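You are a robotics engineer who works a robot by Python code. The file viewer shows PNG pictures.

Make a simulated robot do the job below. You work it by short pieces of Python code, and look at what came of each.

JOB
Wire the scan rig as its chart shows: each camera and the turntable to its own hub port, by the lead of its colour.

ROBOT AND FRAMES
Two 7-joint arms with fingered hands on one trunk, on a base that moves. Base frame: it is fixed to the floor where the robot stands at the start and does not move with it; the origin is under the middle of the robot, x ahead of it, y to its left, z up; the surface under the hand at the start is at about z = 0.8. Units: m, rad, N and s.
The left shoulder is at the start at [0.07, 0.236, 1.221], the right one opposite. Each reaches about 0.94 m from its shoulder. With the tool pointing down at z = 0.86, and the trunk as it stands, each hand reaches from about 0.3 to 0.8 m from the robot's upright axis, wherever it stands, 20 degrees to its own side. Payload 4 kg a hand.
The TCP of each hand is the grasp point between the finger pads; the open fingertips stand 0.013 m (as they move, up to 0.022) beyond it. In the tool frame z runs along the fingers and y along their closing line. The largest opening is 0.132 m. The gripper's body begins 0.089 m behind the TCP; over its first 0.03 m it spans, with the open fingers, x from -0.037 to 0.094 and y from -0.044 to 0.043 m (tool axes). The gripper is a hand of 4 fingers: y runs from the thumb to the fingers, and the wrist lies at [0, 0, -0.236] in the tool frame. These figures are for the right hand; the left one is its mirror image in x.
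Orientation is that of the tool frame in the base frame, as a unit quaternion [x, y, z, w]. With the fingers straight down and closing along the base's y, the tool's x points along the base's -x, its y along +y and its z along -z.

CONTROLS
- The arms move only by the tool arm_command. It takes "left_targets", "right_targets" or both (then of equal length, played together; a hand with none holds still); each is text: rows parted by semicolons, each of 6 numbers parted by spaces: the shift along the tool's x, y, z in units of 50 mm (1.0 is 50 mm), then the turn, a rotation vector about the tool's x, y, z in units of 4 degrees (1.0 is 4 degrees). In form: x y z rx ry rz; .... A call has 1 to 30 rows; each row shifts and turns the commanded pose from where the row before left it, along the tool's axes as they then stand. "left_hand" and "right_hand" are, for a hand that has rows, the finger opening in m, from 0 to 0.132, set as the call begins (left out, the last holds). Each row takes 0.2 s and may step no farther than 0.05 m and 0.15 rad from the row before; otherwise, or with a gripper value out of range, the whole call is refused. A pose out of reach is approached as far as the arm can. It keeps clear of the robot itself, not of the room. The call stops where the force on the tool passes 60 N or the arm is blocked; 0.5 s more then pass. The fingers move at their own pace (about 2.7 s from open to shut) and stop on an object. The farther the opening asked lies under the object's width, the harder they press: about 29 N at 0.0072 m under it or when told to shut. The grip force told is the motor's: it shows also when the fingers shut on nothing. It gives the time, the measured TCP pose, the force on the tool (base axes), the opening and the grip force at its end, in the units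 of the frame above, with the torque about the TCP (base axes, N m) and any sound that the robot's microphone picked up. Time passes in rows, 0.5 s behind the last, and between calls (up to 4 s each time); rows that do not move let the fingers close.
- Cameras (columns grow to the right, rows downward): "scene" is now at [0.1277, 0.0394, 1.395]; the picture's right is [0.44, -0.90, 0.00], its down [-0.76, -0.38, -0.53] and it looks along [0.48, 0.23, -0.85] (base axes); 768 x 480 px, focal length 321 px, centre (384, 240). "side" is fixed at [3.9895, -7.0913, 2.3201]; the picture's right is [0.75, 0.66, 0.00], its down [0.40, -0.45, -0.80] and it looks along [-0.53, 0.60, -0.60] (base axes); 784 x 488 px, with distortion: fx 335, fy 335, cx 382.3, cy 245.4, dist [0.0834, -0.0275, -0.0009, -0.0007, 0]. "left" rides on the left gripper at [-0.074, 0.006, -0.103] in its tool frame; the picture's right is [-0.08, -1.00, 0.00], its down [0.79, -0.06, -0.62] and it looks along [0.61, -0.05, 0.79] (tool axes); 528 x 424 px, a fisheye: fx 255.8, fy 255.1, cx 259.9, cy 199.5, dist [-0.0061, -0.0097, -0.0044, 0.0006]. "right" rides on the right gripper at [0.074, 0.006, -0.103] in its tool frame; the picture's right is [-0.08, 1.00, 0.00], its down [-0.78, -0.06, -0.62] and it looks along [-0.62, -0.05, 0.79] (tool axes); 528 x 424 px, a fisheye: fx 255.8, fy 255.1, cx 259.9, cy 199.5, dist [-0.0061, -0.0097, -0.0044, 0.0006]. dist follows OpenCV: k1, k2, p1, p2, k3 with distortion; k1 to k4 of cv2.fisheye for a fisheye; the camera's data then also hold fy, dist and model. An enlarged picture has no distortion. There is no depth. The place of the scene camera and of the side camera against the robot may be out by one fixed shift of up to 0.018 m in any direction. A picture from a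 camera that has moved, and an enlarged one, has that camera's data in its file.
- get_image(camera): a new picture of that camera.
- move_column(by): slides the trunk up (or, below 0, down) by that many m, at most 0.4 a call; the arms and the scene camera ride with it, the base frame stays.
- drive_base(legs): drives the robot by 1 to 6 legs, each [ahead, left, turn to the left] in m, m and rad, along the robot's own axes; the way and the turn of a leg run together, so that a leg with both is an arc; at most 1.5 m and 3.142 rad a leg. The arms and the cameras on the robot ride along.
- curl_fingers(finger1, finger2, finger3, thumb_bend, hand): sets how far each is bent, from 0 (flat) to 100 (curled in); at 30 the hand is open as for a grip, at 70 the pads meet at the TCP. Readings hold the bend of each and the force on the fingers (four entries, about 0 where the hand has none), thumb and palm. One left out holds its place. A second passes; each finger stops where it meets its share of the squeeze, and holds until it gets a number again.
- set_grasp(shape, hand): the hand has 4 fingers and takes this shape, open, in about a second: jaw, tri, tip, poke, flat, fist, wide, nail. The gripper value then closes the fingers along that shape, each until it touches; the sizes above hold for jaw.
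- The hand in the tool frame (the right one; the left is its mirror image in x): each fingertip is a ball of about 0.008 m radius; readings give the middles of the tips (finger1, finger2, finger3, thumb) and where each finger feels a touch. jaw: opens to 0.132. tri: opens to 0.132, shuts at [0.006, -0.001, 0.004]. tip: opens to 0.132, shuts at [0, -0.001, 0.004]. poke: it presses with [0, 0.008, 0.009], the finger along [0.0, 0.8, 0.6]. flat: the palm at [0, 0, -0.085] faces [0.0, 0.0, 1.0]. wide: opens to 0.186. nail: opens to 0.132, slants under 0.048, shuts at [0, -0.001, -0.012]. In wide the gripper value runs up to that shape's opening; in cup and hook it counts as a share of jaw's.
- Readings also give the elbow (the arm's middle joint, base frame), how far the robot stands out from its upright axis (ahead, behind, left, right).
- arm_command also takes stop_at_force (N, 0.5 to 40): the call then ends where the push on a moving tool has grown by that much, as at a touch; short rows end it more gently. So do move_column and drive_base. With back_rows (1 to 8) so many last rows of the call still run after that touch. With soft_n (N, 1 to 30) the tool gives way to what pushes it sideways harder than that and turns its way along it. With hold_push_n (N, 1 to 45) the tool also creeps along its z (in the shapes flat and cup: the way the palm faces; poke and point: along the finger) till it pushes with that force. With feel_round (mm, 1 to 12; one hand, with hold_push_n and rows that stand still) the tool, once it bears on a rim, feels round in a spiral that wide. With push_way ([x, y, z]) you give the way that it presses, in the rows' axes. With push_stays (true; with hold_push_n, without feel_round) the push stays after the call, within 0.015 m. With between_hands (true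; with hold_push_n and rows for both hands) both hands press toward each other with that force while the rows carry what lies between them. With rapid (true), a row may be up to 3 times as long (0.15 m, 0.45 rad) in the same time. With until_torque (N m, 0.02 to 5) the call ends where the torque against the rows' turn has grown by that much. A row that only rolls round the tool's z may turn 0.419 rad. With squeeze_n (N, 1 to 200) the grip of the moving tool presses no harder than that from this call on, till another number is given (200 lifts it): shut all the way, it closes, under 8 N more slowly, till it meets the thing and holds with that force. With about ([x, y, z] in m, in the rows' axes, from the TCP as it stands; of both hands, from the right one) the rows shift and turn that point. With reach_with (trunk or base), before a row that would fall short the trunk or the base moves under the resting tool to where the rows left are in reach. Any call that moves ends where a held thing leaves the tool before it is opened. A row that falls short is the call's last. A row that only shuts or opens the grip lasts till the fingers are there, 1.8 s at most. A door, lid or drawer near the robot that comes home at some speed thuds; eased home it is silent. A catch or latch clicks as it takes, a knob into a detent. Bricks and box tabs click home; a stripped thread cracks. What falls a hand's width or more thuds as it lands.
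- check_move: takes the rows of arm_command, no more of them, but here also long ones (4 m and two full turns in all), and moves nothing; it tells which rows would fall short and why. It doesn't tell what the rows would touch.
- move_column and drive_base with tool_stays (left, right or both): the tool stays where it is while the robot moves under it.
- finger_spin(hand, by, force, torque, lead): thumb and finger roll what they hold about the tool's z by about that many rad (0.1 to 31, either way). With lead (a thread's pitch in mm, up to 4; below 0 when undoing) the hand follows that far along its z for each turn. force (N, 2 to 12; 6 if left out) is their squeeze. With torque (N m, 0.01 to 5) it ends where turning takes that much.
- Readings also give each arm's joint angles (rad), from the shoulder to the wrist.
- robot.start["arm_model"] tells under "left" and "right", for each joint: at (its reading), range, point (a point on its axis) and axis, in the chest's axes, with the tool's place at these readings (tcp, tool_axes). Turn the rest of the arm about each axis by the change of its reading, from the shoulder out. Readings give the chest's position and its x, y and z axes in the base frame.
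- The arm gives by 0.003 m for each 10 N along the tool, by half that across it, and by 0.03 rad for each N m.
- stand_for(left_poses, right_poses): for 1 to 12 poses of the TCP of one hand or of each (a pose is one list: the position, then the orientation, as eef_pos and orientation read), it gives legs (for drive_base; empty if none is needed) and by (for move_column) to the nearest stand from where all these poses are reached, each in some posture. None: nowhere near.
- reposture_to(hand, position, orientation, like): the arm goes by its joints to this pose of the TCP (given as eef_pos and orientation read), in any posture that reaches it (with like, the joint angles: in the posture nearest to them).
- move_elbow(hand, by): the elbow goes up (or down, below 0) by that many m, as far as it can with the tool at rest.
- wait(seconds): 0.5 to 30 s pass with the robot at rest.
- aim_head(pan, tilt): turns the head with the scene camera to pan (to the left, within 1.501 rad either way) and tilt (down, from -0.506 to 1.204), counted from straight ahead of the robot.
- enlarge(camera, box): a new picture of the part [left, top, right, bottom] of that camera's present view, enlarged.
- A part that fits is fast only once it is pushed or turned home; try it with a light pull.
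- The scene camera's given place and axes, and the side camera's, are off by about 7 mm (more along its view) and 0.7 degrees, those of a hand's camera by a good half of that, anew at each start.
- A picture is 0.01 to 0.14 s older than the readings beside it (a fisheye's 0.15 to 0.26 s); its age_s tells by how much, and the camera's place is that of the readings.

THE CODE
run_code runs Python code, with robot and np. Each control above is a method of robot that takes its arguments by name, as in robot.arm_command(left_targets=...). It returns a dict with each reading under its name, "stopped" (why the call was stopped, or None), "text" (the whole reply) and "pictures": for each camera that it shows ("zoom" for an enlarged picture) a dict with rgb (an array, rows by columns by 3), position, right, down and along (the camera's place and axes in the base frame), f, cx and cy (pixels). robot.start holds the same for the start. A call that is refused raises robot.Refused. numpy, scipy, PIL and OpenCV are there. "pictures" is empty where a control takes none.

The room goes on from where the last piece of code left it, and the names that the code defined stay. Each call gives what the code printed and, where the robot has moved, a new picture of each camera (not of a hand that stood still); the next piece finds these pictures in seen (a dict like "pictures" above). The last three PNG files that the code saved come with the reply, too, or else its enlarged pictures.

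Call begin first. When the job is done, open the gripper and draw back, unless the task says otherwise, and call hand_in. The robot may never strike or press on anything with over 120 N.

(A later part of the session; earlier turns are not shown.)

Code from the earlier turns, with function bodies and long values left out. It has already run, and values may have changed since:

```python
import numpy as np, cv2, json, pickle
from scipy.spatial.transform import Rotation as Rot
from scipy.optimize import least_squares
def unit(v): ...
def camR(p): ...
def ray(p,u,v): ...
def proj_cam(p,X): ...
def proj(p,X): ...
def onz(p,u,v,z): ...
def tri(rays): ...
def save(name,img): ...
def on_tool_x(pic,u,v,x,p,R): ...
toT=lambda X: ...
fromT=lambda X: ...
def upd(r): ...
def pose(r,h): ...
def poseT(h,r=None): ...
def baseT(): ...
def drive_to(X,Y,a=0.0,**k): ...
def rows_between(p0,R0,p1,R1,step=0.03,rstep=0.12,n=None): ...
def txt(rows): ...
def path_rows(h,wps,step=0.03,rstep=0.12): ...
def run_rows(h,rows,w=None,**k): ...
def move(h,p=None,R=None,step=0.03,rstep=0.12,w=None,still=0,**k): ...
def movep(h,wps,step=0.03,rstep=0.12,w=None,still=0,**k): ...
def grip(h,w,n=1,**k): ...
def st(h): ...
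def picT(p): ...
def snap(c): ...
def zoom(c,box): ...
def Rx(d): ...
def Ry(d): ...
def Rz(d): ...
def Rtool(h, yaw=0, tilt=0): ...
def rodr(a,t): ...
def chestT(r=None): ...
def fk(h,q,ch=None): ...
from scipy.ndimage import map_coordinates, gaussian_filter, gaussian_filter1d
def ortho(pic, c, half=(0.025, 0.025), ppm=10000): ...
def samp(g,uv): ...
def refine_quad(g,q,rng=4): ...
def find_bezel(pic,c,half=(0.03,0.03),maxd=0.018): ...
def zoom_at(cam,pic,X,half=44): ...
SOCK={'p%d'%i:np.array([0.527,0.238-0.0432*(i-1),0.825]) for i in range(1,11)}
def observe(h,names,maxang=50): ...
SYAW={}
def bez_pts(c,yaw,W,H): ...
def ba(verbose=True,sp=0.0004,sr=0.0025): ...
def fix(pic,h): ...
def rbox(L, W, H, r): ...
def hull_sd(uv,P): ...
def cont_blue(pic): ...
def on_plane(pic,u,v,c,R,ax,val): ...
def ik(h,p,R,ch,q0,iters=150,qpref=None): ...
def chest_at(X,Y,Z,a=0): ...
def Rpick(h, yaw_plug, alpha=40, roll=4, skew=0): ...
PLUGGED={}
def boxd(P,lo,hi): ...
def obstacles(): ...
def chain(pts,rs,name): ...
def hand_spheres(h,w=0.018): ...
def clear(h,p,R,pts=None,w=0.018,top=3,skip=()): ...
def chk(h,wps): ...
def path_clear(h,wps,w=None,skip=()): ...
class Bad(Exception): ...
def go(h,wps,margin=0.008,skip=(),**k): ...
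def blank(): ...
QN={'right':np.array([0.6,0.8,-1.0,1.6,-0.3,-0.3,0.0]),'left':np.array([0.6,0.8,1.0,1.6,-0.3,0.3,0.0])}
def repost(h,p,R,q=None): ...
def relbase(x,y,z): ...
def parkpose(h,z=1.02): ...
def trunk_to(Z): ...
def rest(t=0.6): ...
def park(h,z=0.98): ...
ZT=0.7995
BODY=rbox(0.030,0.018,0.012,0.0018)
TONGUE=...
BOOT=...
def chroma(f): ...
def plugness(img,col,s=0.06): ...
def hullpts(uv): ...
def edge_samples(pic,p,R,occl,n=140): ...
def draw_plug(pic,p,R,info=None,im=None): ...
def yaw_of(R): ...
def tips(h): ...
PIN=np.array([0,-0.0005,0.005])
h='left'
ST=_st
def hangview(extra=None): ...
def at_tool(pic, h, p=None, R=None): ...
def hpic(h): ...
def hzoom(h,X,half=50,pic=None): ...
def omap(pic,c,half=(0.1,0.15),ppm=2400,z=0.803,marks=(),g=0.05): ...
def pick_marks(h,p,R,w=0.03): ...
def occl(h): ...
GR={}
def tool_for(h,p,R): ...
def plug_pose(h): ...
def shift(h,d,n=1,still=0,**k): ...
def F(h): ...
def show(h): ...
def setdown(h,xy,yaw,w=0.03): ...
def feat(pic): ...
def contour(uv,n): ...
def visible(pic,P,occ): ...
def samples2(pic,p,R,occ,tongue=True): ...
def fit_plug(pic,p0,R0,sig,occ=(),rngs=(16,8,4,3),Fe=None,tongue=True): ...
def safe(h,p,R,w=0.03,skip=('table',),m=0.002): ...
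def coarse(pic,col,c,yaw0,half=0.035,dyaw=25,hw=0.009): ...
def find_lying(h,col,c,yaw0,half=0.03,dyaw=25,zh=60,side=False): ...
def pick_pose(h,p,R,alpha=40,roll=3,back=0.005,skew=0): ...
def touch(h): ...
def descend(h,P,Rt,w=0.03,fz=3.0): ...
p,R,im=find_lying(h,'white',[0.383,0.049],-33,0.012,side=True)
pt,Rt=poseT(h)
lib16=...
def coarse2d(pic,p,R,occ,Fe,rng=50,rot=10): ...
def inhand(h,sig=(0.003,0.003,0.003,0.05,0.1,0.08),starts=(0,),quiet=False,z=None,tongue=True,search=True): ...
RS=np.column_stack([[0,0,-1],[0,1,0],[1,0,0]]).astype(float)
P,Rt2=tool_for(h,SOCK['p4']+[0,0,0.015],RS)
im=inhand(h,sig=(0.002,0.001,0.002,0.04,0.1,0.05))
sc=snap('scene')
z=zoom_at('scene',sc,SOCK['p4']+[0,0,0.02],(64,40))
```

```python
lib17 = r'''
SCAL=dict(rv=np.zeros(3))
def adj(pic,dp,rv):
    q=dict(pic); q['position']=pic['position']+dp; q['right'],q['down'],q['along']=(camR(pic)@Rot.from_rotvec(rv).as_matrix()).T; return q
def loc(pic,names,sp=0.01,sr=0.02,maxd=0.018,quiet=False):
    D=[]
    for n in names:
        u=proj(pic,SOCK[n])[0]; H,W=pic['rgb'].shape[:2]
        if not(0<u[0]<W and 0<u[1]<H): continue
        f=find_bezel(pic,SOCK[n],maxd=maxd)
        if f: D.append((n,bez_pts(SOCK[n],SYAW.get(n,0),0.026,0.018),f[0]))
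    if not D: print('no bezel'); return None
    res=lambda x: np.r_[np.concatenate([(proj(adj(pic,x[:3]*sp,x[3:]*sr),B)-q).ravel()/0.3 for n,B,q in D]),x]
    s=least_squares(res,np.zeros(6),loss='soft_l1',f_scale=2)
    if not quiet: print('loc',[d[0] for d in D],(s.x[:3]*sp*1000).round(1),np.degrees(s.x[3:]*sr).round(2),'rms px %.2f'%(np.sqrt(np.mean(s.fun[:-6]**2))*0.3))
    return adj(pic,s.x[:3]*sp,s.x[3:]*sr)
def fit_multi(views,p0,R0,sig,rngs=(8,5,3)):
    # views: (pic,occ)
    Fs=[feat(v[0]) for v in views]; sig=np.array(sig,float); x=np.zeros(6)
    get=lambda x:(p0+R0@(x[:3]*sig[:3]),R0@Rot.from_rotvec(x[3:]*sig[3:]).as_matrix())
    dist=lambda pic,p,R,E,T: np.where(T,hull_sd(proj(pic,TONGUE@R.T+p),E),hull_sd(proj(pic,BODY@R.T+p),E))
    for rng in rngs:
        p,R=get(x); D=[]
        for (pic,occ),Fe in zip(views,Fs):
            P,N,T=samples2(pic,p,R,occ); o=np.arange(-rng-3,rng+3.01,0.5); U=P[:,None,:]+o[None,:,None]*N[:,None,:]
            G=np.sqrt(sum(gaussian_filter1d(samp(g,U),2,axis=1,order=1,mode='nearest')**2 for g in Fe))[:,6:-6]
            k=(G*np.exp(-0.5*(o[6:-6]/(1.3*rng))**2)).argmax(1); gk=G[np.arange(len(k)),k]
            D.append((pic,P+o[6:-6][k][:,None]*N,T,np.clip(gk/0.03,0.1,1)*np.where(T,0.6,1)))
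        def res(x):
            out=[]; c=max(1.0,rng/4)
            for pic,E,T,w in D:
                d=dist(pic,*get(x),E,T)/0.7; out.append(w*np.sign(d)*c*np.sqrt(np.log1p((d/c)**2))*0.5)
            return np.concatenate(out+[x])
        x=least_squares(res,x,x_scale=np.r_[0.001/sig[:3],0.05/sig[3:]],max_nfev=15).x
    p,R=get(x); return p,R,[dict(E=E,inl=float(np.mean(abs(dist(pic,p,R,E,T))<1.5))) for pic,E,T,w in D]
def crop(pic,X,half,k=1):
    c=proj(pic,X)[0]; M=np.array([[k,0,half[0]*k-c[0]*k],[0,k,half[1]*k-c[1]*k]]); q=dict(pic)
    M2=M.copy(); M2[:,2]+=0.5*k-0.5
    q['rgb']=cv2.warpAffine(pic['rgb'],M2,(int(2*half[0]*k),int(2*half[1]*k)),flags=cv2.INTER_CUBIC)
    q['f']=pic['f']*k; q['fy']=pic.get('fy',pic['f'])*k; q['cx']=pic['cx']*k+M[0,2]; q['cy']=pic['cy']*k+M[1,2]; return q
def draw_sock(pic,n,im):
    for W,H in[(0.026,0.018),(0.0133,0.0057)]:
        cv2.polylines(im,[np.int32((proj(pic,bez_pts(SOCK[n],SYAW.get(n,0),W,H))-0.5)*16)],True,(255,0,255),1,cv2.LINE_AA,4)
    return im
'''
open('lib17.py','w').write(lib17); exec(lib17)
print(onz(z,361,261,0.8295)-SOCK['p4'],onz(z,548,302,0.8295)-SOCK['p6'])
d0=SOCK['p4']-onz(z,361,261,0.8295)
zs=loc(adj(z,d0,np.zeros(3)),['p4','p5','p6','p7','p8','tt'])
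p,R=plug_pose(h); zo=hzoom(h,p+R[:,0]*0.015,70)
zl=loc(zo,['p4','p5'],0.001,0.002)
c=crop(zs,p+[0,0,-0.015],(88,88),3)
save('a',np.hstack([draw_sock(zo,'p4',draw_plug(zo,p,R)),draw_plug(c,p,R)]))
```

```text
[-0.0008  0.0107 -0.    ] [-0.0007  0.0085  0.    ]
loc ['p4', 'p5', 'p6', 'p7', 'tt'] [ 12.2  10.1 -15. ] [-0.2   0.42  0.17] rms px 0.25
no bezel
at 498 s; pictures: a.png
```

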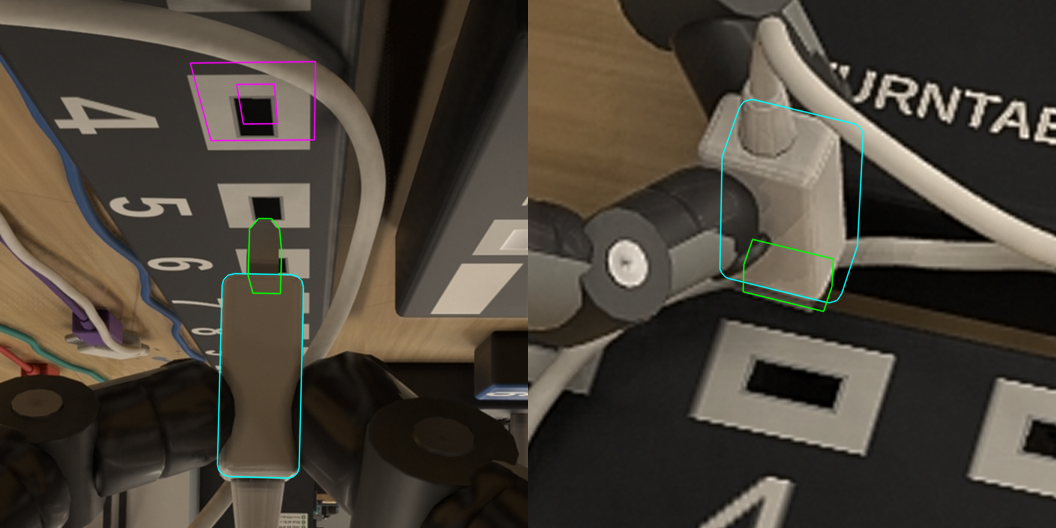

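```python
lib18 = r'''
def bez_samples(pic,names,occ,hide):
    X=[];T=[]
    for n in names:
        B=bez_pts(SOCK[n],SYAW.get(n,0),0.026,0.018)
        for i in range(4):
            a,b=B[i],B[(i+1)%4]
            for s in np.linspace(0.08,0.92,12): X.append(a+(b-a)*s); T.append(unit(b-a))
    X=np.array(X); T=np.array(T); P=proj(pic,X); t=proj(pic,X+T*1e-4)-P; t/=np.linalg.norm(t,axis=1)[:,None]
    N=np.column_stack([t[:,1],-t[:,0]]); o=proj(pic,X+np.cross(T,[0,0,1])*1e-4)-P; N*=np.sign((N*o).sum(1))[:,None]
    ok=visible(pic,P,occ)&((X-pic['position'])@pic['along']>0.02)
    for M in hide: ok&=hull_sd(proj(pic,M),P)>5
    return X[ok],P[ok],N[ok]
def loc_edges(pic,names,occ=(),hide=(),sp=0.002,sr=0.002,rng=24,quiet=False):
    g=np.log(cv2.GaussianBlur(pic['rgb'].astype(np.float32),(0,0),0.7).mean(2)+25); H,W=g.shape
    X,P,N=bez_samples(pic,names,occ,hide)
    gx=cv2.GaussianBlur(cv2.Sobel(g,cv2.CV_32F,1,0)/8,(0,0),1.5); gy=cv2.GaussianBlur(cv2.Sobel(g,cv2.CV_32F,0,1)/8,(0,0),1.5)
    s=np.arange(-rng,rng+1,1.5); SX,SY=[a.ravel() for a in np.meshgrid(s,s)]; dist=np.linalg.norm(X-pic['position'],axis=1); d0=np.linalg.norm(SOCK[names[0]]-pic['position']); k=d0/dist
    u=np.clip((P[None,:,0]+SX[:,None]*k).astype(int),0,W-1); v=np.clip((P[None,:,1]+SY[:,None]*k).astype(int),0,H-1)
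    S=np.clip(-(gx[v,u]*N[:,0]+gy[v,u]*N[:,1])/0.08,-0.3,1).mean(1); i=S.argmax()
    zc=(SOCK[names[0]]-pic['position'])@pic['along']; x=np.r_[-(camR(pic)@[SX[i],SY[i],0])*zc/pic['f']/sp,0,0,0]
    get=lambda x: adj(pic,x[:3]*sp,x[3:]*sr); g=pic['rgb'].astype(np.float32).mean(2)
    for r in (5,3,2):
        X,P,N=bez_samples(get(x),names,occ,hide); o=np.arange(-r-2,r+2.01,0.25)
        G=-gaussian_filter1d(samp(g,P[:,None,:]+o[None,:,None]*N[:,None,:]),4,axis=1,order=1,mode='nearest')[:,8:-8]
        k=G.argmax(1); gk=G[np.arange(len(k)),k]; E=P+o[8:-8][k][:,None]*N; w=np.clip(gk/np.percentile(gk,70),0,1)
        def res(x):
            d=((proj(get(x),X)-E)*N).sum(1)/0.5; return np.r_[w*np.sign(d)*np.sqrt(np.log1p(d**2))*0.6,x]
        x=least_squares(res,x).x
    d=((proj(get(x),X)-E)*N).sum(1); inl=float(np.mean((abs(d)<0.8)&(w>0.3))); ST['inl']=inl
    if not quiet: print('loc: cam shift',(x[:3]*sp*1000).round(1),np.degrees(x[3:]*sr).round(2),'inl %.2f n %d'%(inl,len(d)))
    return get(x)
def carry(a,b,p,R):
    # pose p,R seen by camera a -> the same, relative to camera b
    D=camR(b)@camR(a).T; return b['position']+D@(p-a['position']),D@R
def hides(p,R): return [BODY@R.T+p,TONGUE@R.T+p,BOOT@R.T+p]
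def tip_of(p,R): return p+R[:,0]*0.0238
'''
open('lib18.py','w').write(lib18); exec(lib18)
p,R=plug_pose(h)
zl=loc_edges(zo,['p4','p5','p6'],occl(h),hides(p,R)); p1,R1=carry(zo,zl,p,R); print(p1-p)
oc=[(carry(zo,zl,c_,R)[0],r_) for c_,r_ in occl(h)]
c=crop(zs,p+[0,0,-0.015],(88,88),2)
p2,R2,info=fit_multi([(zl,oc),(c,oc[:1]+oc[2:3])],p1+[0,0.002,0],R1,[0.002,0.003,0.002,0.05,0.05,0.08])
print((p2-p1)*1000,np.degrees(Rot.from_matrix(R2@RS.T).as_rotvec()),[i['inl'] for i in info],'tip err',(tip_of(p2,R2)-SOCK['p4'])*1000)
c=crop(zs,p+[0,0,-0.015],(88,88),3)
save('a',np.hstack([draw_sock(zl,'p4',draw_plug(zl,p2,R2)),draw_sock(c,'p4',draw_plug(c,p2,R2))]))
```

```text
loc: cam shift [ 0.5  1.5 -1. ] [ 0.02  0.12 -0.  ] inl 0.92 n 119
[ 0.0007  0.0015 -0.001 ]
[-0.4277  1.1453  0.6078] [-1.8744 -0.5467 -5.3642] [0.9191919191919192, 0.8909090909090909] tip err [ 1.7074  2.173  19.9273]
at 498 s; pictures: a.png
```

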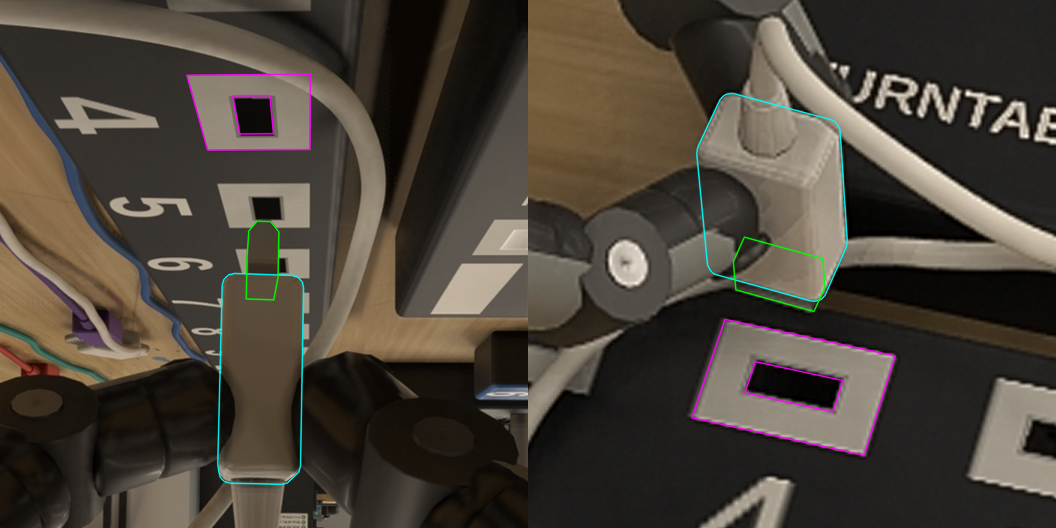

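```python
lib19 = r'''
def setGR(h,p,R):
    pt,Rt=poseT(h); GR[h]=((p-pt)@Rt,Rt.T@R)
def near_socks(n,d=0.1): return [n]+[k for k in SOCK if k!=n and np.linalg.norm(SOCK[k]-SOCK[n])<d]
def sock_hides(): return [M for k in PLUGGED for M in hides(SOCK[k]+[0,0,0.015],RS)]
RS=np.column_stack([[0,0,-1],[0,1,0],[1,0,0]]).astype(float)
def scene_loc(n,quiet=True):
    sc=snap('scene'); z=zoom_at('scene',adj(sc,SCAL.get('d',np.zeros(3)),np.zeros(3)),SOCK[n]+[0,0,0.015],(64,40)); return z
def measure(h,n,scene=True,sig=(0.0015,0.0015,0.0015,0.03,0.05,0.05)):
    p,R=plug_pose(h); zo=hzoom(h,p+R[:,0]*0.012,62); oc0=occl(h)
    pa,Ra,info=fit_plug(zo,p,R,sig,oc0,rngs=(8,5,3))
    zl=loc_edges(zo,near_socks(n),oc0,hides(pa,Ra)+sock_hides()); p1,R1=carry(zo,zl,p,R); oc=[(carry(zo,zl,c_,R)[0],r_) for c_,r_ in oc0]
    views=[(zl,oc)]
    if scene:
        z=scene_loc(n); zs=loc_edges(adj(z,SCAL['d'],np.zeros(3)),near_socks(n,0.13),oc,hides(p1,R1)+sock_hides(),sp=0.01,sr=0.004,rng=30)
        if ST['inl']>0.35: SCAL['d']=zs['position']-z['position']; c=crop(zs,p1+[0,0,-0.008],(88,88),2); views.append((c,oc))
    p2,R2,info=fit_multi(views,p1,R1,sig); setGR(h,*carry(zl,zo,p2,R2))
    print('tip err',((tip_of(p2,R2)-SOCK[n])*1000).round(1),'turn err',np.degrees(Rot.from_matrix(R2@nearestR(R2).T).as_rotvec()).round(1),'refit',((p2-p1)*1000).round(1),[round(i['inl'],2) for i in info])
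    ims=[draw_sock(zl,n,draw_plug(zl,p2,R2))]
    if len(views)>1: c=crop(zs,p1+[0,0,-0.008],(88,88),3); ims.append(draw_sock(c,n,draw_plug(c,p2,R2)))
    ST['M']=(p2,R2); ST['zl']=zl; return np.hstack(ims)
def nearestR(R):
    return RS if (R[:,1]@RS[:,1])>0 else RS@Rx(180)
def correct(h,n,height,step=0.004,rot=True,lean=0):
    p2,R2=ST['M']; D=Ry(lean)@nearestR(R2)@R2.T if rot else np.eye(3); t=tip_of(p2,R2); pt,Rt=poseT(h); t0=tip_of(*plug_pose(h))
    P=t0+D@(pt-t0)+(SOCK[n]+[0,0,height]-t); return move(h,P,D@Rt,step=step,rstep=0.04,still=3)
'''
open('lib19.py','w').write(lib19); exec(lib19)
SCAL['d']=zs['position']-z['position']
setGR(h,*carry(zl,zo,p2,R2)); ST['M']=(p2,R2)
correct(h,'p4',0.004); save('a',measure(h,'p4'))
```

```text
loc: cam shift [ 1.6  2.7 -0.9] [ 0.05 -0.   -0.  ] inl 0.86 n 111
loc: cam shift [ 0.4 -2.8 -0.8] [-0.15  0.23  0.18] inl 0.77 n 358
tip err [-0.9  0.6  4.7] turn err [ 0.5  0.2 -0.1] refit [ 0.  -0.3 -0.1] [0.93, 0.97]
at 500 s; pictures: scene, left, side, a.png
```

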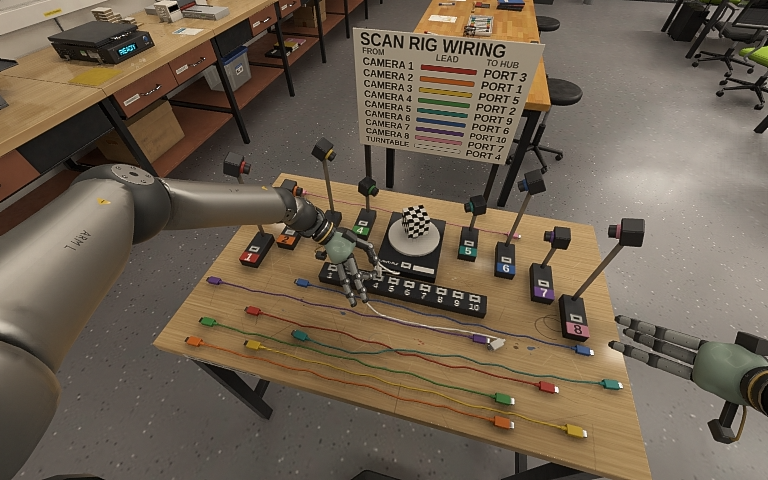

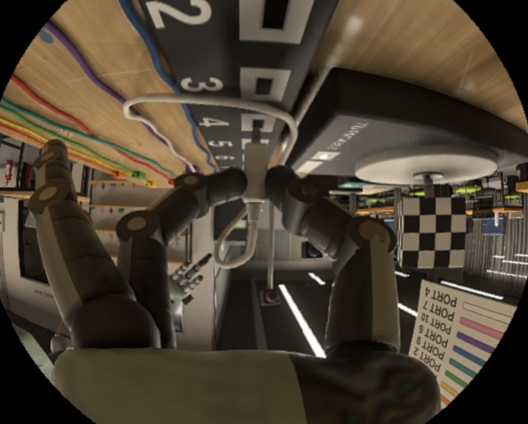

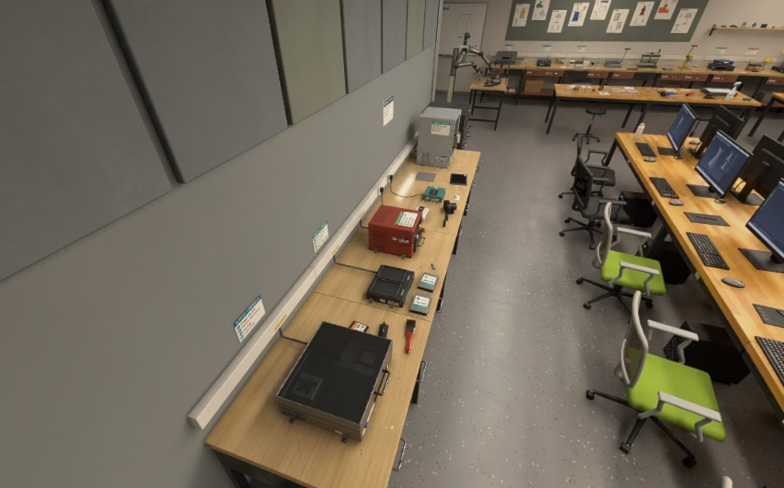

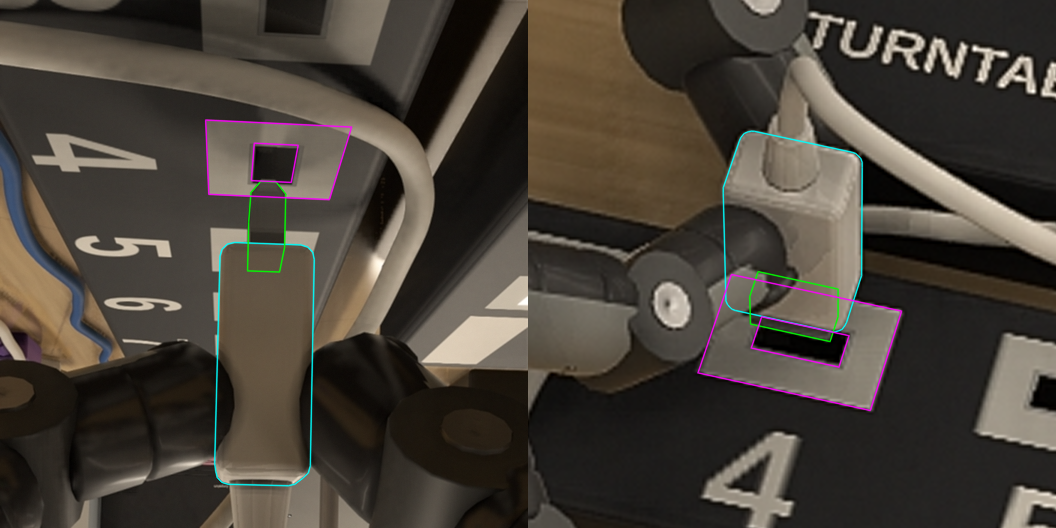

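```python
correct(h,'p4',0.002,rot=False); z00=poseT(h)[0][2]
for i in range(16):
    shift(h,[0,0,-0.001],1,3); f=F(h); print(i,round((poseT(h)[0][2]-z00)*1000,1),f.round(1),ST['r'][h+'_finger forces'])
    if f[2]>12 or np.linalg.norm(f[:2])>8: break
save('a',measure(h,'p4'))
```

```text
0 -2.5 [ 0.  -0.3  0. ] [0.1, 15.3, 0.0, 0.1, 15.4, 0.0]
1 -3.6 [-0.5 -0.1  0. ] [0.0, 15.6, 0.0, 0.0, 15.2, 0.1]
2 -3.0 [-0.7  0.4  0.7] [0.1, 15.7, 0.1, 0.1, 15.3, 0.1]
3 -3.9 [0.  0.1 1.8] [0.0, 15.8, 0.0, 0.0, 15.6, 0.0]
4 -4.4 [-0.2  0.5  2.5] [0.1, 15.8, 0.0, 0.0, 15.8, 0.0]
5 -5.6 [-0.5  0.7  3.9] [0.0, 16.2, 0.0, 0.0, 15.8, 0.0]
6 -6.1 [0.1 0.8 4.7] [0.0, 16.3, 0.0, 0.0, 16.1, 0.1]
7 -5.6 [0.1 1.5 6.6] [0.0, 16.6, 0.0, 0.1, 16.0, 0.0]
8 -5.7 [-0.7  1.2  6.2] [0.0, 16.6, 0.1, 0.2, 16.1, 0.0]
9 -7.4 [-0.4  1.3  7.7] [0.0, 17.0, 0.0, 0.0, 16.0, 0.1]
10 -7.8 [-0.6  1.7  8.8] [0.0, 17.0, 0.0, 0.0, 16.3, 0.1]
11 -8.4 [-1.2  1.9 10.6] [0.0, 17.8, 0.0, 0.0, 16.5, 0.1]
12 -8.4 [-1.5  2.  10.2] [0.0, 17.7, 0.0, 0.0, 16.4, 0.0]
  > heard: snap
13 -9.8 [-0.1  1.4  8.4] [0.0, 17.0, 0.0, 0.1, 16.8, 0.0]
14 -12.8 [-0.1  1.7  8. ] [0.0, 17.3, 0.0, 0.0, 16.3, 0.1]
15 -12.6 [-0.1  1.9  8.2] [0.0, 17.1, 0.0, 0.0, 16.9, 0.0]
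loc: cam shift [-0.2  2.5 -0.3] [0.06 0.15 0.01] inl 0.90 n 110
loc: cam shift [-1.1 -0.2 -0.9] [-0.07  0.23  0.19] inl 0.74 n 351
tip err [ 0.5 -0.2 -8.8] turn err [0.5 0.1 0.7] refit [-0.4  0.5  0.9] [0.75, 0.77]
at 515 s; pictures: scene, left, side, a.png
```

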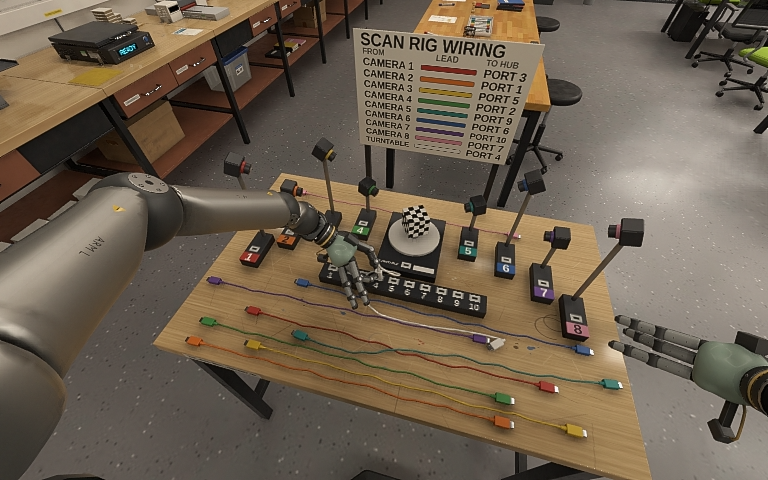

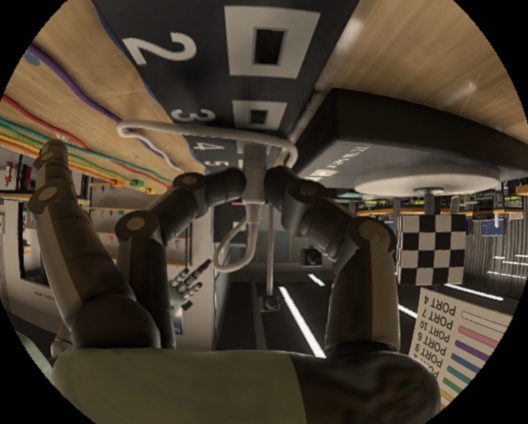

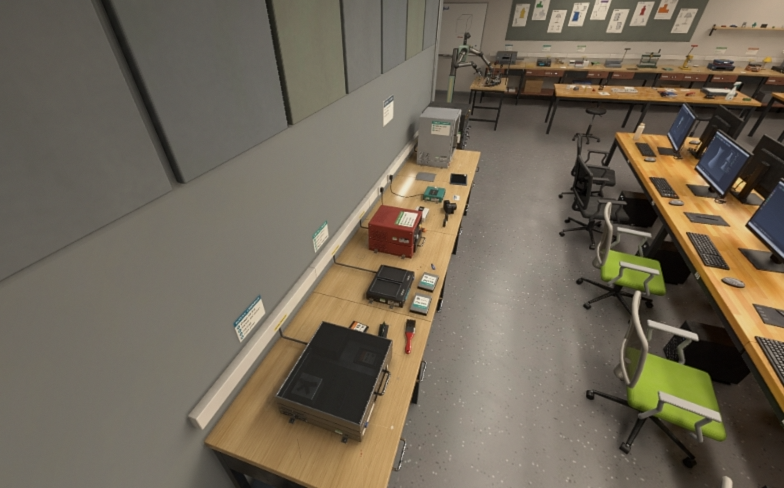

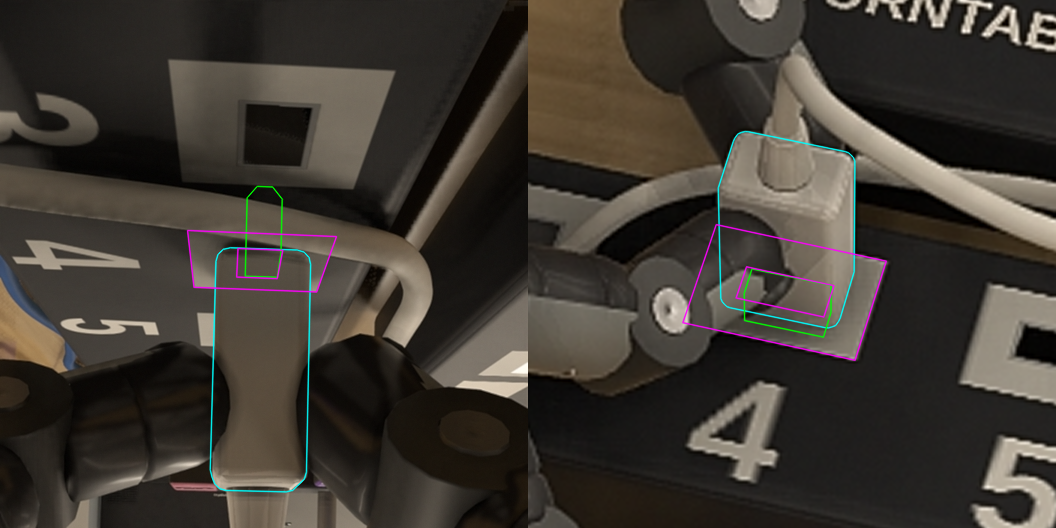

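```python
for i in range(5):
    shift(h,[0,0,-0.001],1,3); f=F(h); print(round((poseT(h)[0][2]-z00)*1000,1),f.round(1),end='; ')
    if f[2]>13: break
print()
for i in range(12):
    shift(h,[0,0,0.001],1,3); f=F(h); print(round((poseT(h)[0][2]-z00)*1000,1),f.round(1),end='; ')
    if f[2]<-2.5: break
shift(h,[0,0,-0.0015],1,3); print(F(h))
r=upd(robot.curl_fingers(finger2=61,thumb_bend=61,hand=h)); rest(); show(h); print(F(h))
save('a',hzoom(h,SOCK['p4']+[0,0,0.012],50)['rgb'])
```

```text
-12.7 [-0.5  0.8  9.2]; -12.9 [-2.1  1.4 11.3]; -13.1 [-1.3  1.4 13. ]; -14.2 [-2.8  0.9 15.3]; 
-14.2 [-3.3  1.5 14.4]; -14.0 [-1.4  1.  11.5]; -13.9 [-1.9  0.4  9.5]; -13.8 [-1.3  0.3  8.6]; -13.7 [0.7 0.4 7.2]; -11.7 [ 0.4 -0.1  5.4]; -11.5 [0.1 0.2 3.6]; -11.3 [ 0.7 -0.1  0.8]; -12.0 [ 2.  -0.2 -1.7]; -11.6 [ 1.3 -0.3 -4.9]; [ 0.4383 -0.196  -4.46  ]
left fingers w 0.1166 bend [0.0, 61.0, 0.0, 60.0] ff [0.0, 0.0, 0.1, 0.1, 0.0, 0.0] tips [[-0.0231, 0.104, -0.0129], [-0.0002, 0.0232, 0.0055], [0.0225, 0.1041, -0.0131], [-0.0004, -0.0248, 0.0024]]
[ 0.1255 -0.1398 -0.06  ]
at 530 s; pictures: scene, left, side, a.png
```

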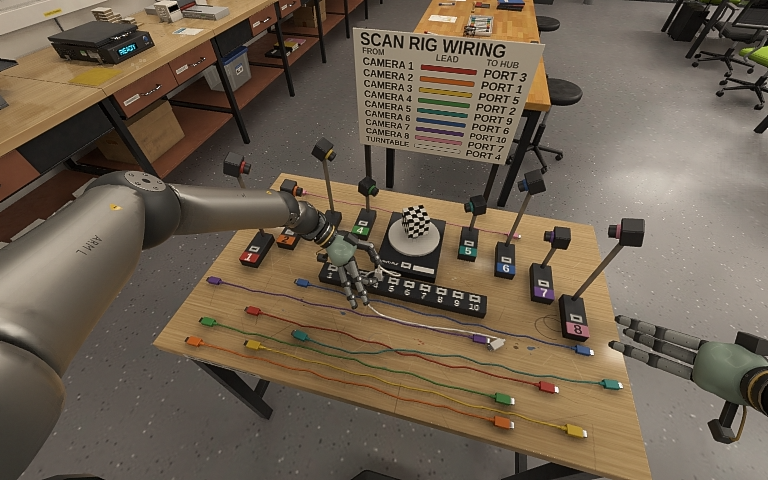

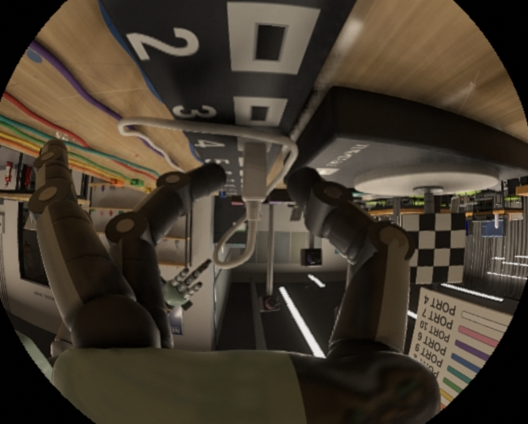

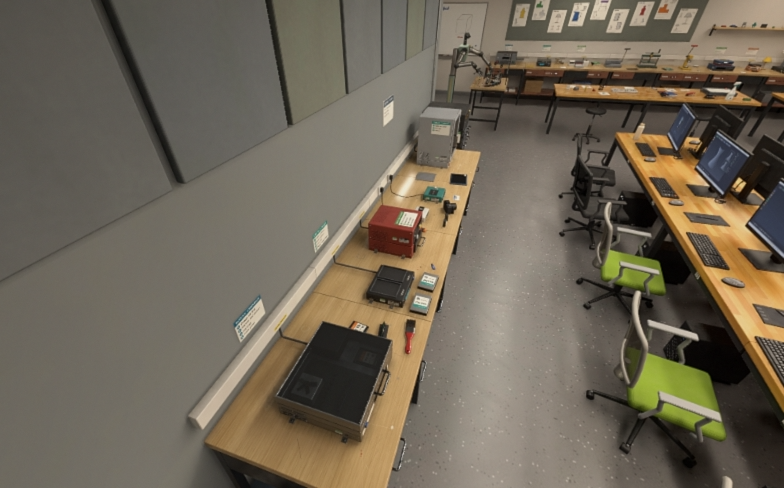

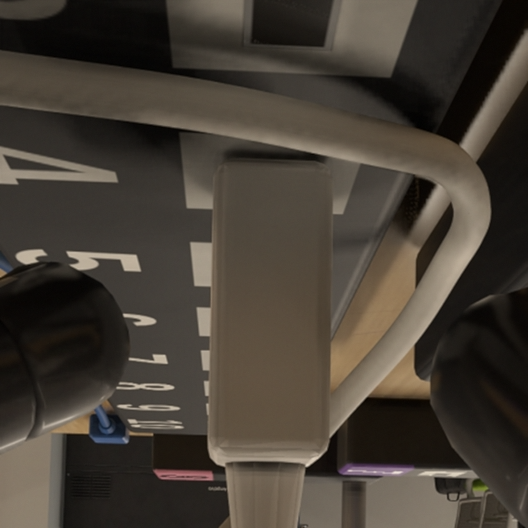

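```python
lib20 = r'''
def seated(h,n,zh=60):
    p=SOCK[n]+[0,0,0.015]; zo=hzoom(h,p-[0,0,0.004],zh); oc=occl(h)
    zl=loc_edges(zo,near_socks(n),oc,hides(p,RS)+sock_hides(),quiet=True); oc=[(carry(zo,zl,c_,RS)[0],r_) for c_,r_ in oc]
    p2,R2,info=fit_plug(zl,p,RS,[0.002,0.0003,0.0003,0.01,0.02,0.02],oc,tongue=False,rngs=(12,6,3))
    print('seated',n,'gap mm %.2f'%((p2[2]-p[2])*1000),'inl %.2f %.2f'%(info['inl'],ST['inl'])); return draw_sock(zl,n,draw_plug(zl,p2,R2))
'''
open('lib20.py','w').write(lib20); exec(lib20)
pt,Rt=poseT(h); shift(h,-Rt[:,2]*0.02+[0,0,0.005],3,3)
im=seated(h,'p4'); PLUGGED['p4']='white'
shift(h,[0,0.03,0.06],3)
go(h,[([0.44,0.12,0.96],Rtool(h,-30,30)),([0.42,-0.05,0.93],Rtool(h,0,10))]); rest()
sc=snap('scene'); z=zoom_at('scene',sc,[0.48,0.0,0.83],(128,80)); save('a',im); save('b',z['rgb'])
```

```text
seated p4 gap mm 0.31 inl 0.90 0.96
at 538 s; pictures: scene, left, side, a.png, b.png
```

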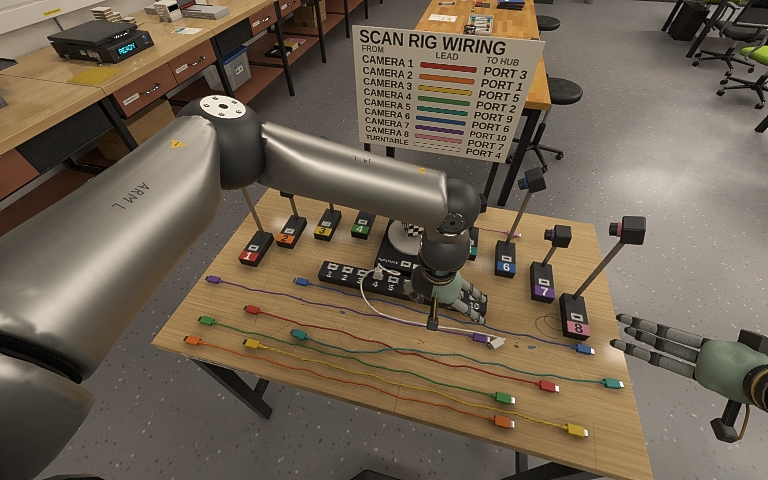

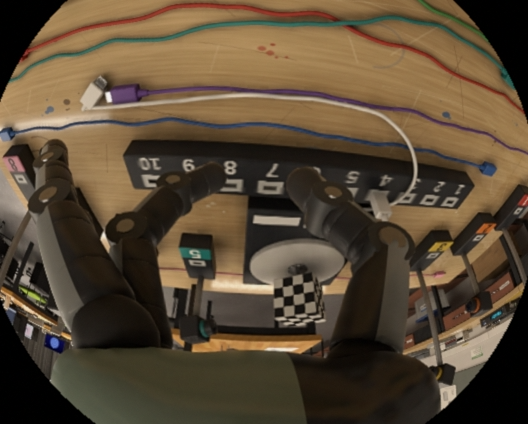

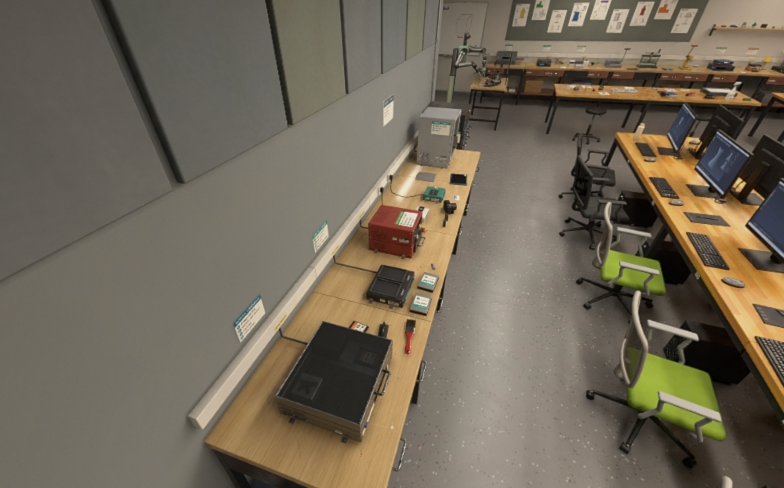

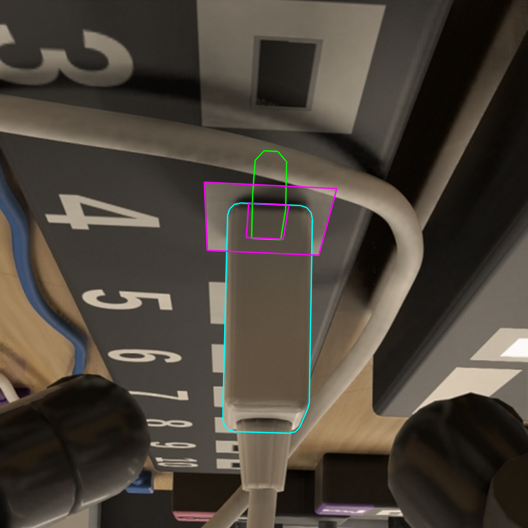

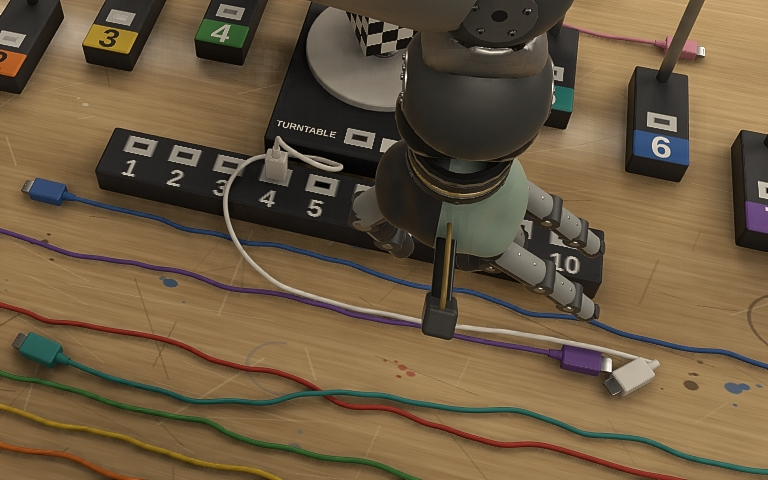

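```python
upd(robot.set_grasp(shape='tip',hand=h))
drive_to(-0.15,-0.35,0)
go(h,[([0.415,-0.22,0.87],Rtool(h,-40,0))],w=0.026); rest(); st(h)
p,R,im=find_lying(h,'white',[0.415,-0.22],135,0.025,40)
pp,RR,im2=find_lying(h,'purple',[0.4275,-0.18],-90,0.02)
P,Rt=pick_pose(h,p,R,0,0,0.004)
save('a',np.hstack([im[:480],omap(hpic(h),[0.42,-0.22],(0.06,0.06),4000,0.81,pick_marks(h,P,Rt,0.026),0.02)]))
```

```text
left p [ 0.4162 -0.2211  0.8685] z [-0.0034  0.0021 -1.    ] y [-0.6433 -0.7657  0.0006] w 0.0278 gf 0.2 F [ 0.4  0.3 -0.5] q [1.534, 0.305, -2.107, 1.363, -1.025, 0.072, 0.384] elb [ 0.26 -0.03  1.33]
white coarse 0.59 p [ 0.4244 -0.2198  0.8044] yaw 130.6 inl 0.80 score 0.76
purple coarse 0.60 p [ 0.4285 -0.1803  0.8041] yaw -89.3 inl 0.73 score 0.66
at 544 s; pictures: scene, right, left, side, a.png
```

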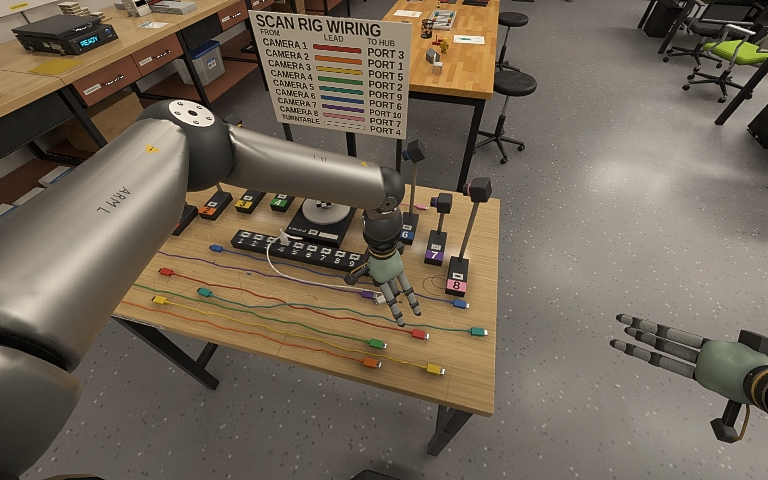

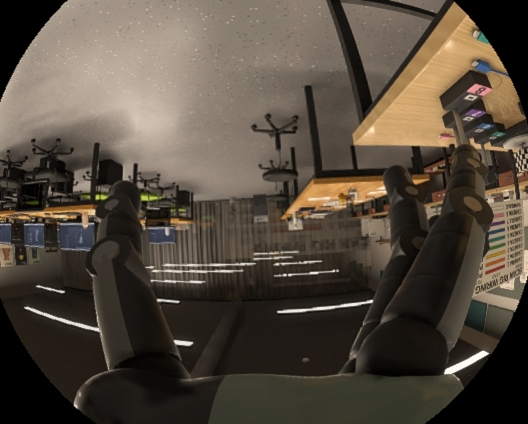

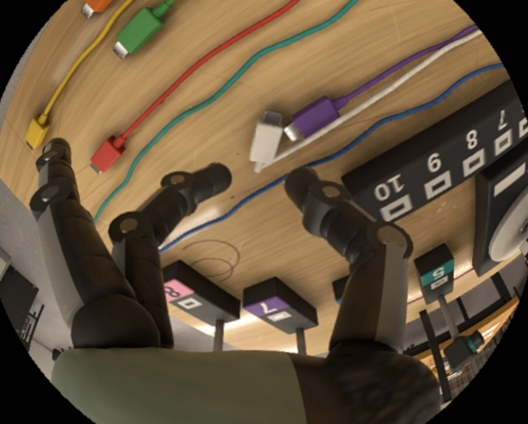

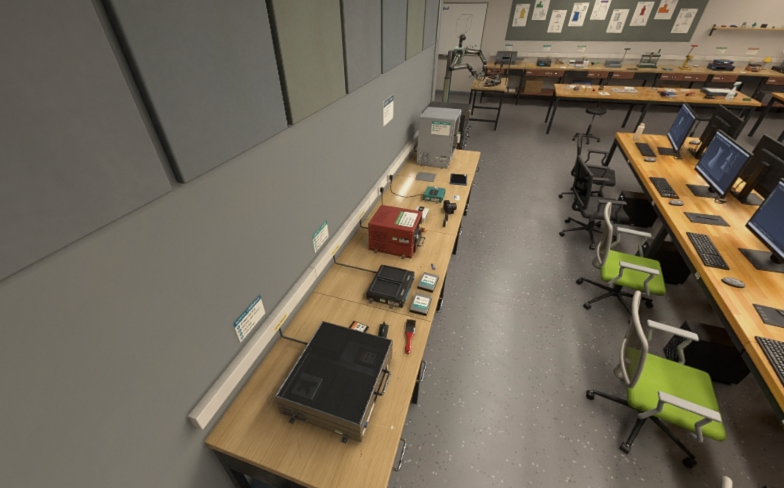

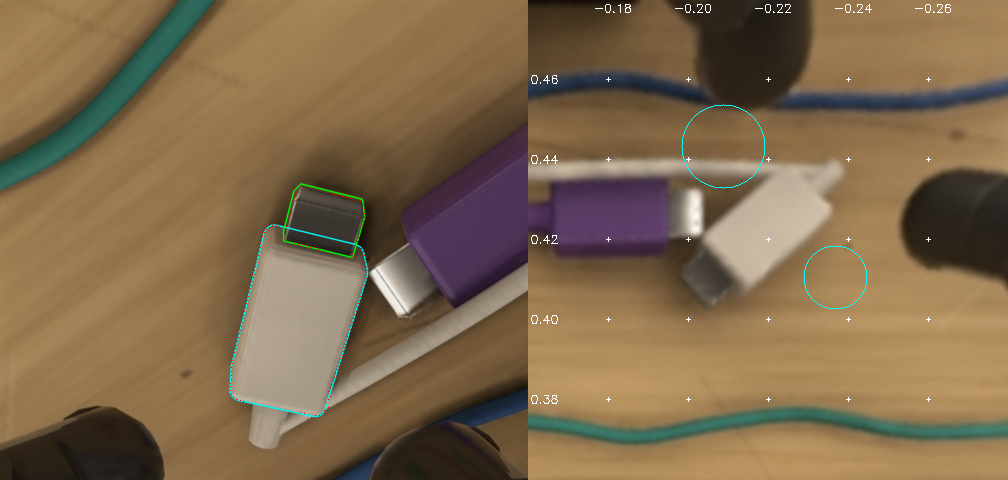

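```python
P,Rt=pick_pose(h,p,R,0,0,0.007)
descend(h,P,Rt,0.026); rest(); z0=hzoom(h,p,70)
shift(h,[0,0,0.0005],1,1)
for w in [0.015,0.011]:
    grip(h,w,4,squeeze_n=25); show(h)
print(touch(h),F(h))
setGR(h,p,R); im=inhand(h); save('a',np.hstack([z0['rgb'],im]))
```

```text
touch at [0.0243 0.0098 0.0239 0.0117] ff [0.0, 0.7, 0.1, 0.1, 2.3, 0.0] F [-0.   0.5  1.8] ['left_touch: [-, [0.0002, 0.0112, 0.0047], -, [-0.0012, -0.0226, 0.014]]']
left tip w 0.0176 bend [12.0, 66.0, 13.0, 65.0] ff [0.0, 12.3, 0.0, 0.1, 2.8, 0.0] tips [[-0.0228, 0.0911, -0.0029], [-0.0004, 0.0149, 0.0034], [0.0227, 0.0916, -0.0034], [0.0005, -0.0163, 0.0021]]
left tip w 0.0169 bend [22.0, 67.0, 26.0, 65.0] ff [0.1, 21.4, 0.0, 0.0, 9.2, 0.0] tips [[-0.0232, 0.082, 0.0019], [0.0003, 0.0144, 0.0036], [0.0229, 0.0786, 0.0026], [-0.0001, -0.015, 0.0019]]
['left_touch: [-, [-0.0002, 0.0101, 0.0038], -, [0.0004, -0.0076, 0.0031]]'] [0.0719 0.0673 0.27  ]
inhand: pinch in plug [-6.9 -1.4  3.2] gamma 88.1 change [0.4 2.3 1.7] [-2.8  2.2 -0.4] inl 0.87 score 0.81
at 556 s; pictures: scene, left, side, a.png
```

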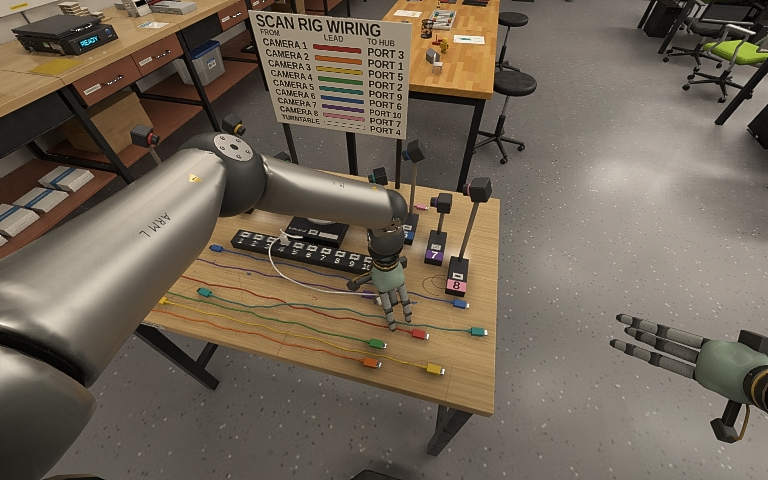

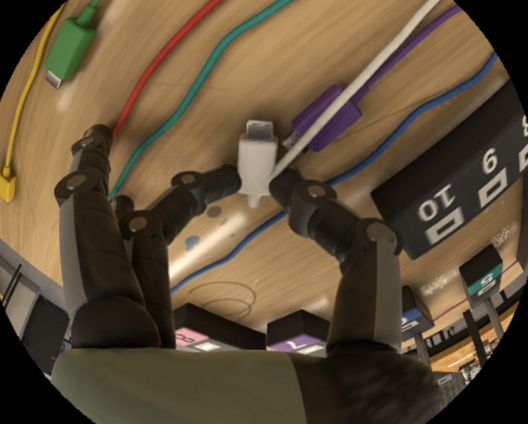

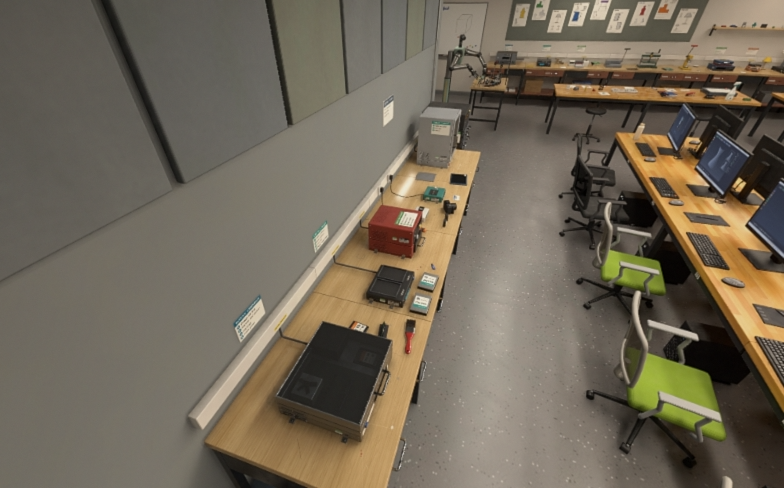

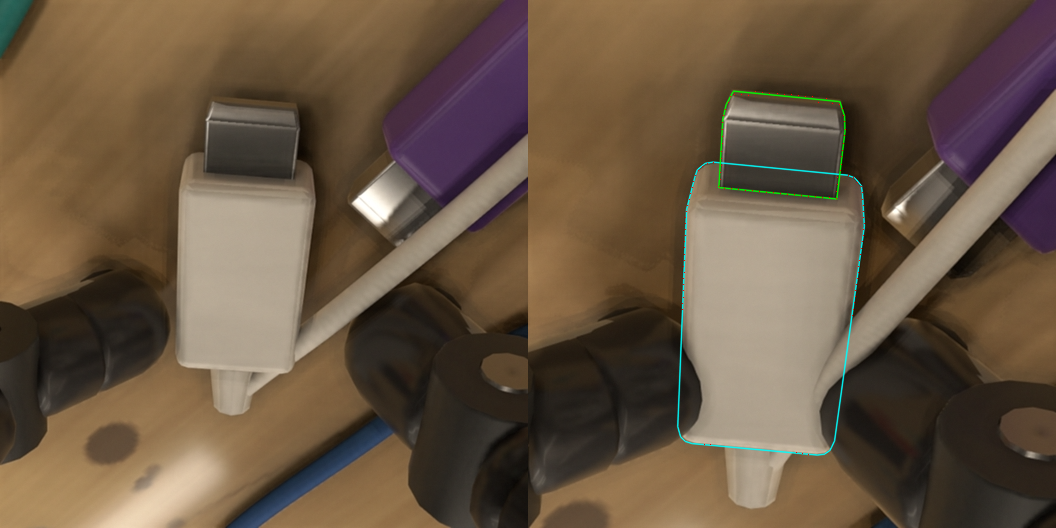

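```python
def setdown(h,xy,yaw,w=0.028):
    p,R=tool_for(h,[xy[0],xy[1],ZT+0.006],Rz(yaw)); safe(h,p,R)
    go(h,[(p+[0,0,0.02],R)],margin=0.003); move(h,p+[0,0,0.004],R,step=0.005,still=1)
    for i in range(12):
        shift(h,[0,0,-0.0008],1,2)
        if F(h)[2]>1.5: break
    print('down',plug_pose(h)[0],F(h).round(1))
    grip(h,w,4); shift(h,[0,0,0.02],2,1)
shift(h,[0,0,0.04],4,1); show(h); upd(robot.curl_fingers(finger1=0,finger3=0,hand=h)); show(h)
go(h,[([0.42,-0.26,0.87],Rtool(h,20,0)),([0.415,-0.28,0.86],Rtool(h,80,0))])
setdown(h,[0.415,-0.285],-100)
drive_to(-0.15,-0.40,0,tool_stays='left')
Rt=Rpick(h,-100,40,2.5); g=np.array([0.415,-0.28,0.81])
go(h,[(g-Rt@PIN+[0,0,0.025],Rt)],margin=0.003); rest(); st(h); show(h)
p,R,im=find_lying(h,'white',g,-100,0.015); save('a',im)
```

```text
left tip w 0.0169 bend [27.0, 67.0, 26.0, 65.0] ff [0.0, 21.0, 0.0, 0.0, 11.9, 0.0] tips [[-0.0226, 0.0782, 0.0049], [0.0003, 0.0144, 0.0036], [0.0229, 0.0786, 0.0026], [-0.0001, -0.015, 0.0019]]
left fingers w 0.1062 bend [0.0, 67.0, 2.0, 65.0] ff [0.1, 21.0, 0.0, 0.0, 12.1, 0.0] tips [[-0.0224, 0.1033, -0.0127], [0.0003, 0.0144, 0.0036], [0.0234, 0.1018, -0.012], [-0.0001, -0.015, 0.0019]]
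down [ 0.4165 -0.2846  0.8059] [-0.1 -0.2  2.2]
left p [ 0.4163 -0.2763  0.8399] z [-0.0817 -0.6364 -0.7671] y [ 0.9841 -0.1735  0.0391] w 0.0272 gf 0.0 F [-0.   0.3  0.2] q [1.061, 0.588, -1.491, 1.073, -0.974, 0.405, 1.812] elb [0.19 0.   1.21]
left tip w 0.0272 bend [1.0, 61.0, 1.0, 62.0] ff [0.0, 0.1, 0.0, 0.0, 0.0, 0.0] tips [[-0.0231, 0.1017, -0.011], [-0.0001, 0.0223, 0.0051], [0.0226, 0.1022, -0.0125], [0.0, -0.024, 0.0044]]
white coarse 0.56 p [ 0.4171 -0.2985  0.8052] yaw -98.1 inl 0.82 score 0.63
at 577 s; pictures: scene, right, left, side, a.png
```

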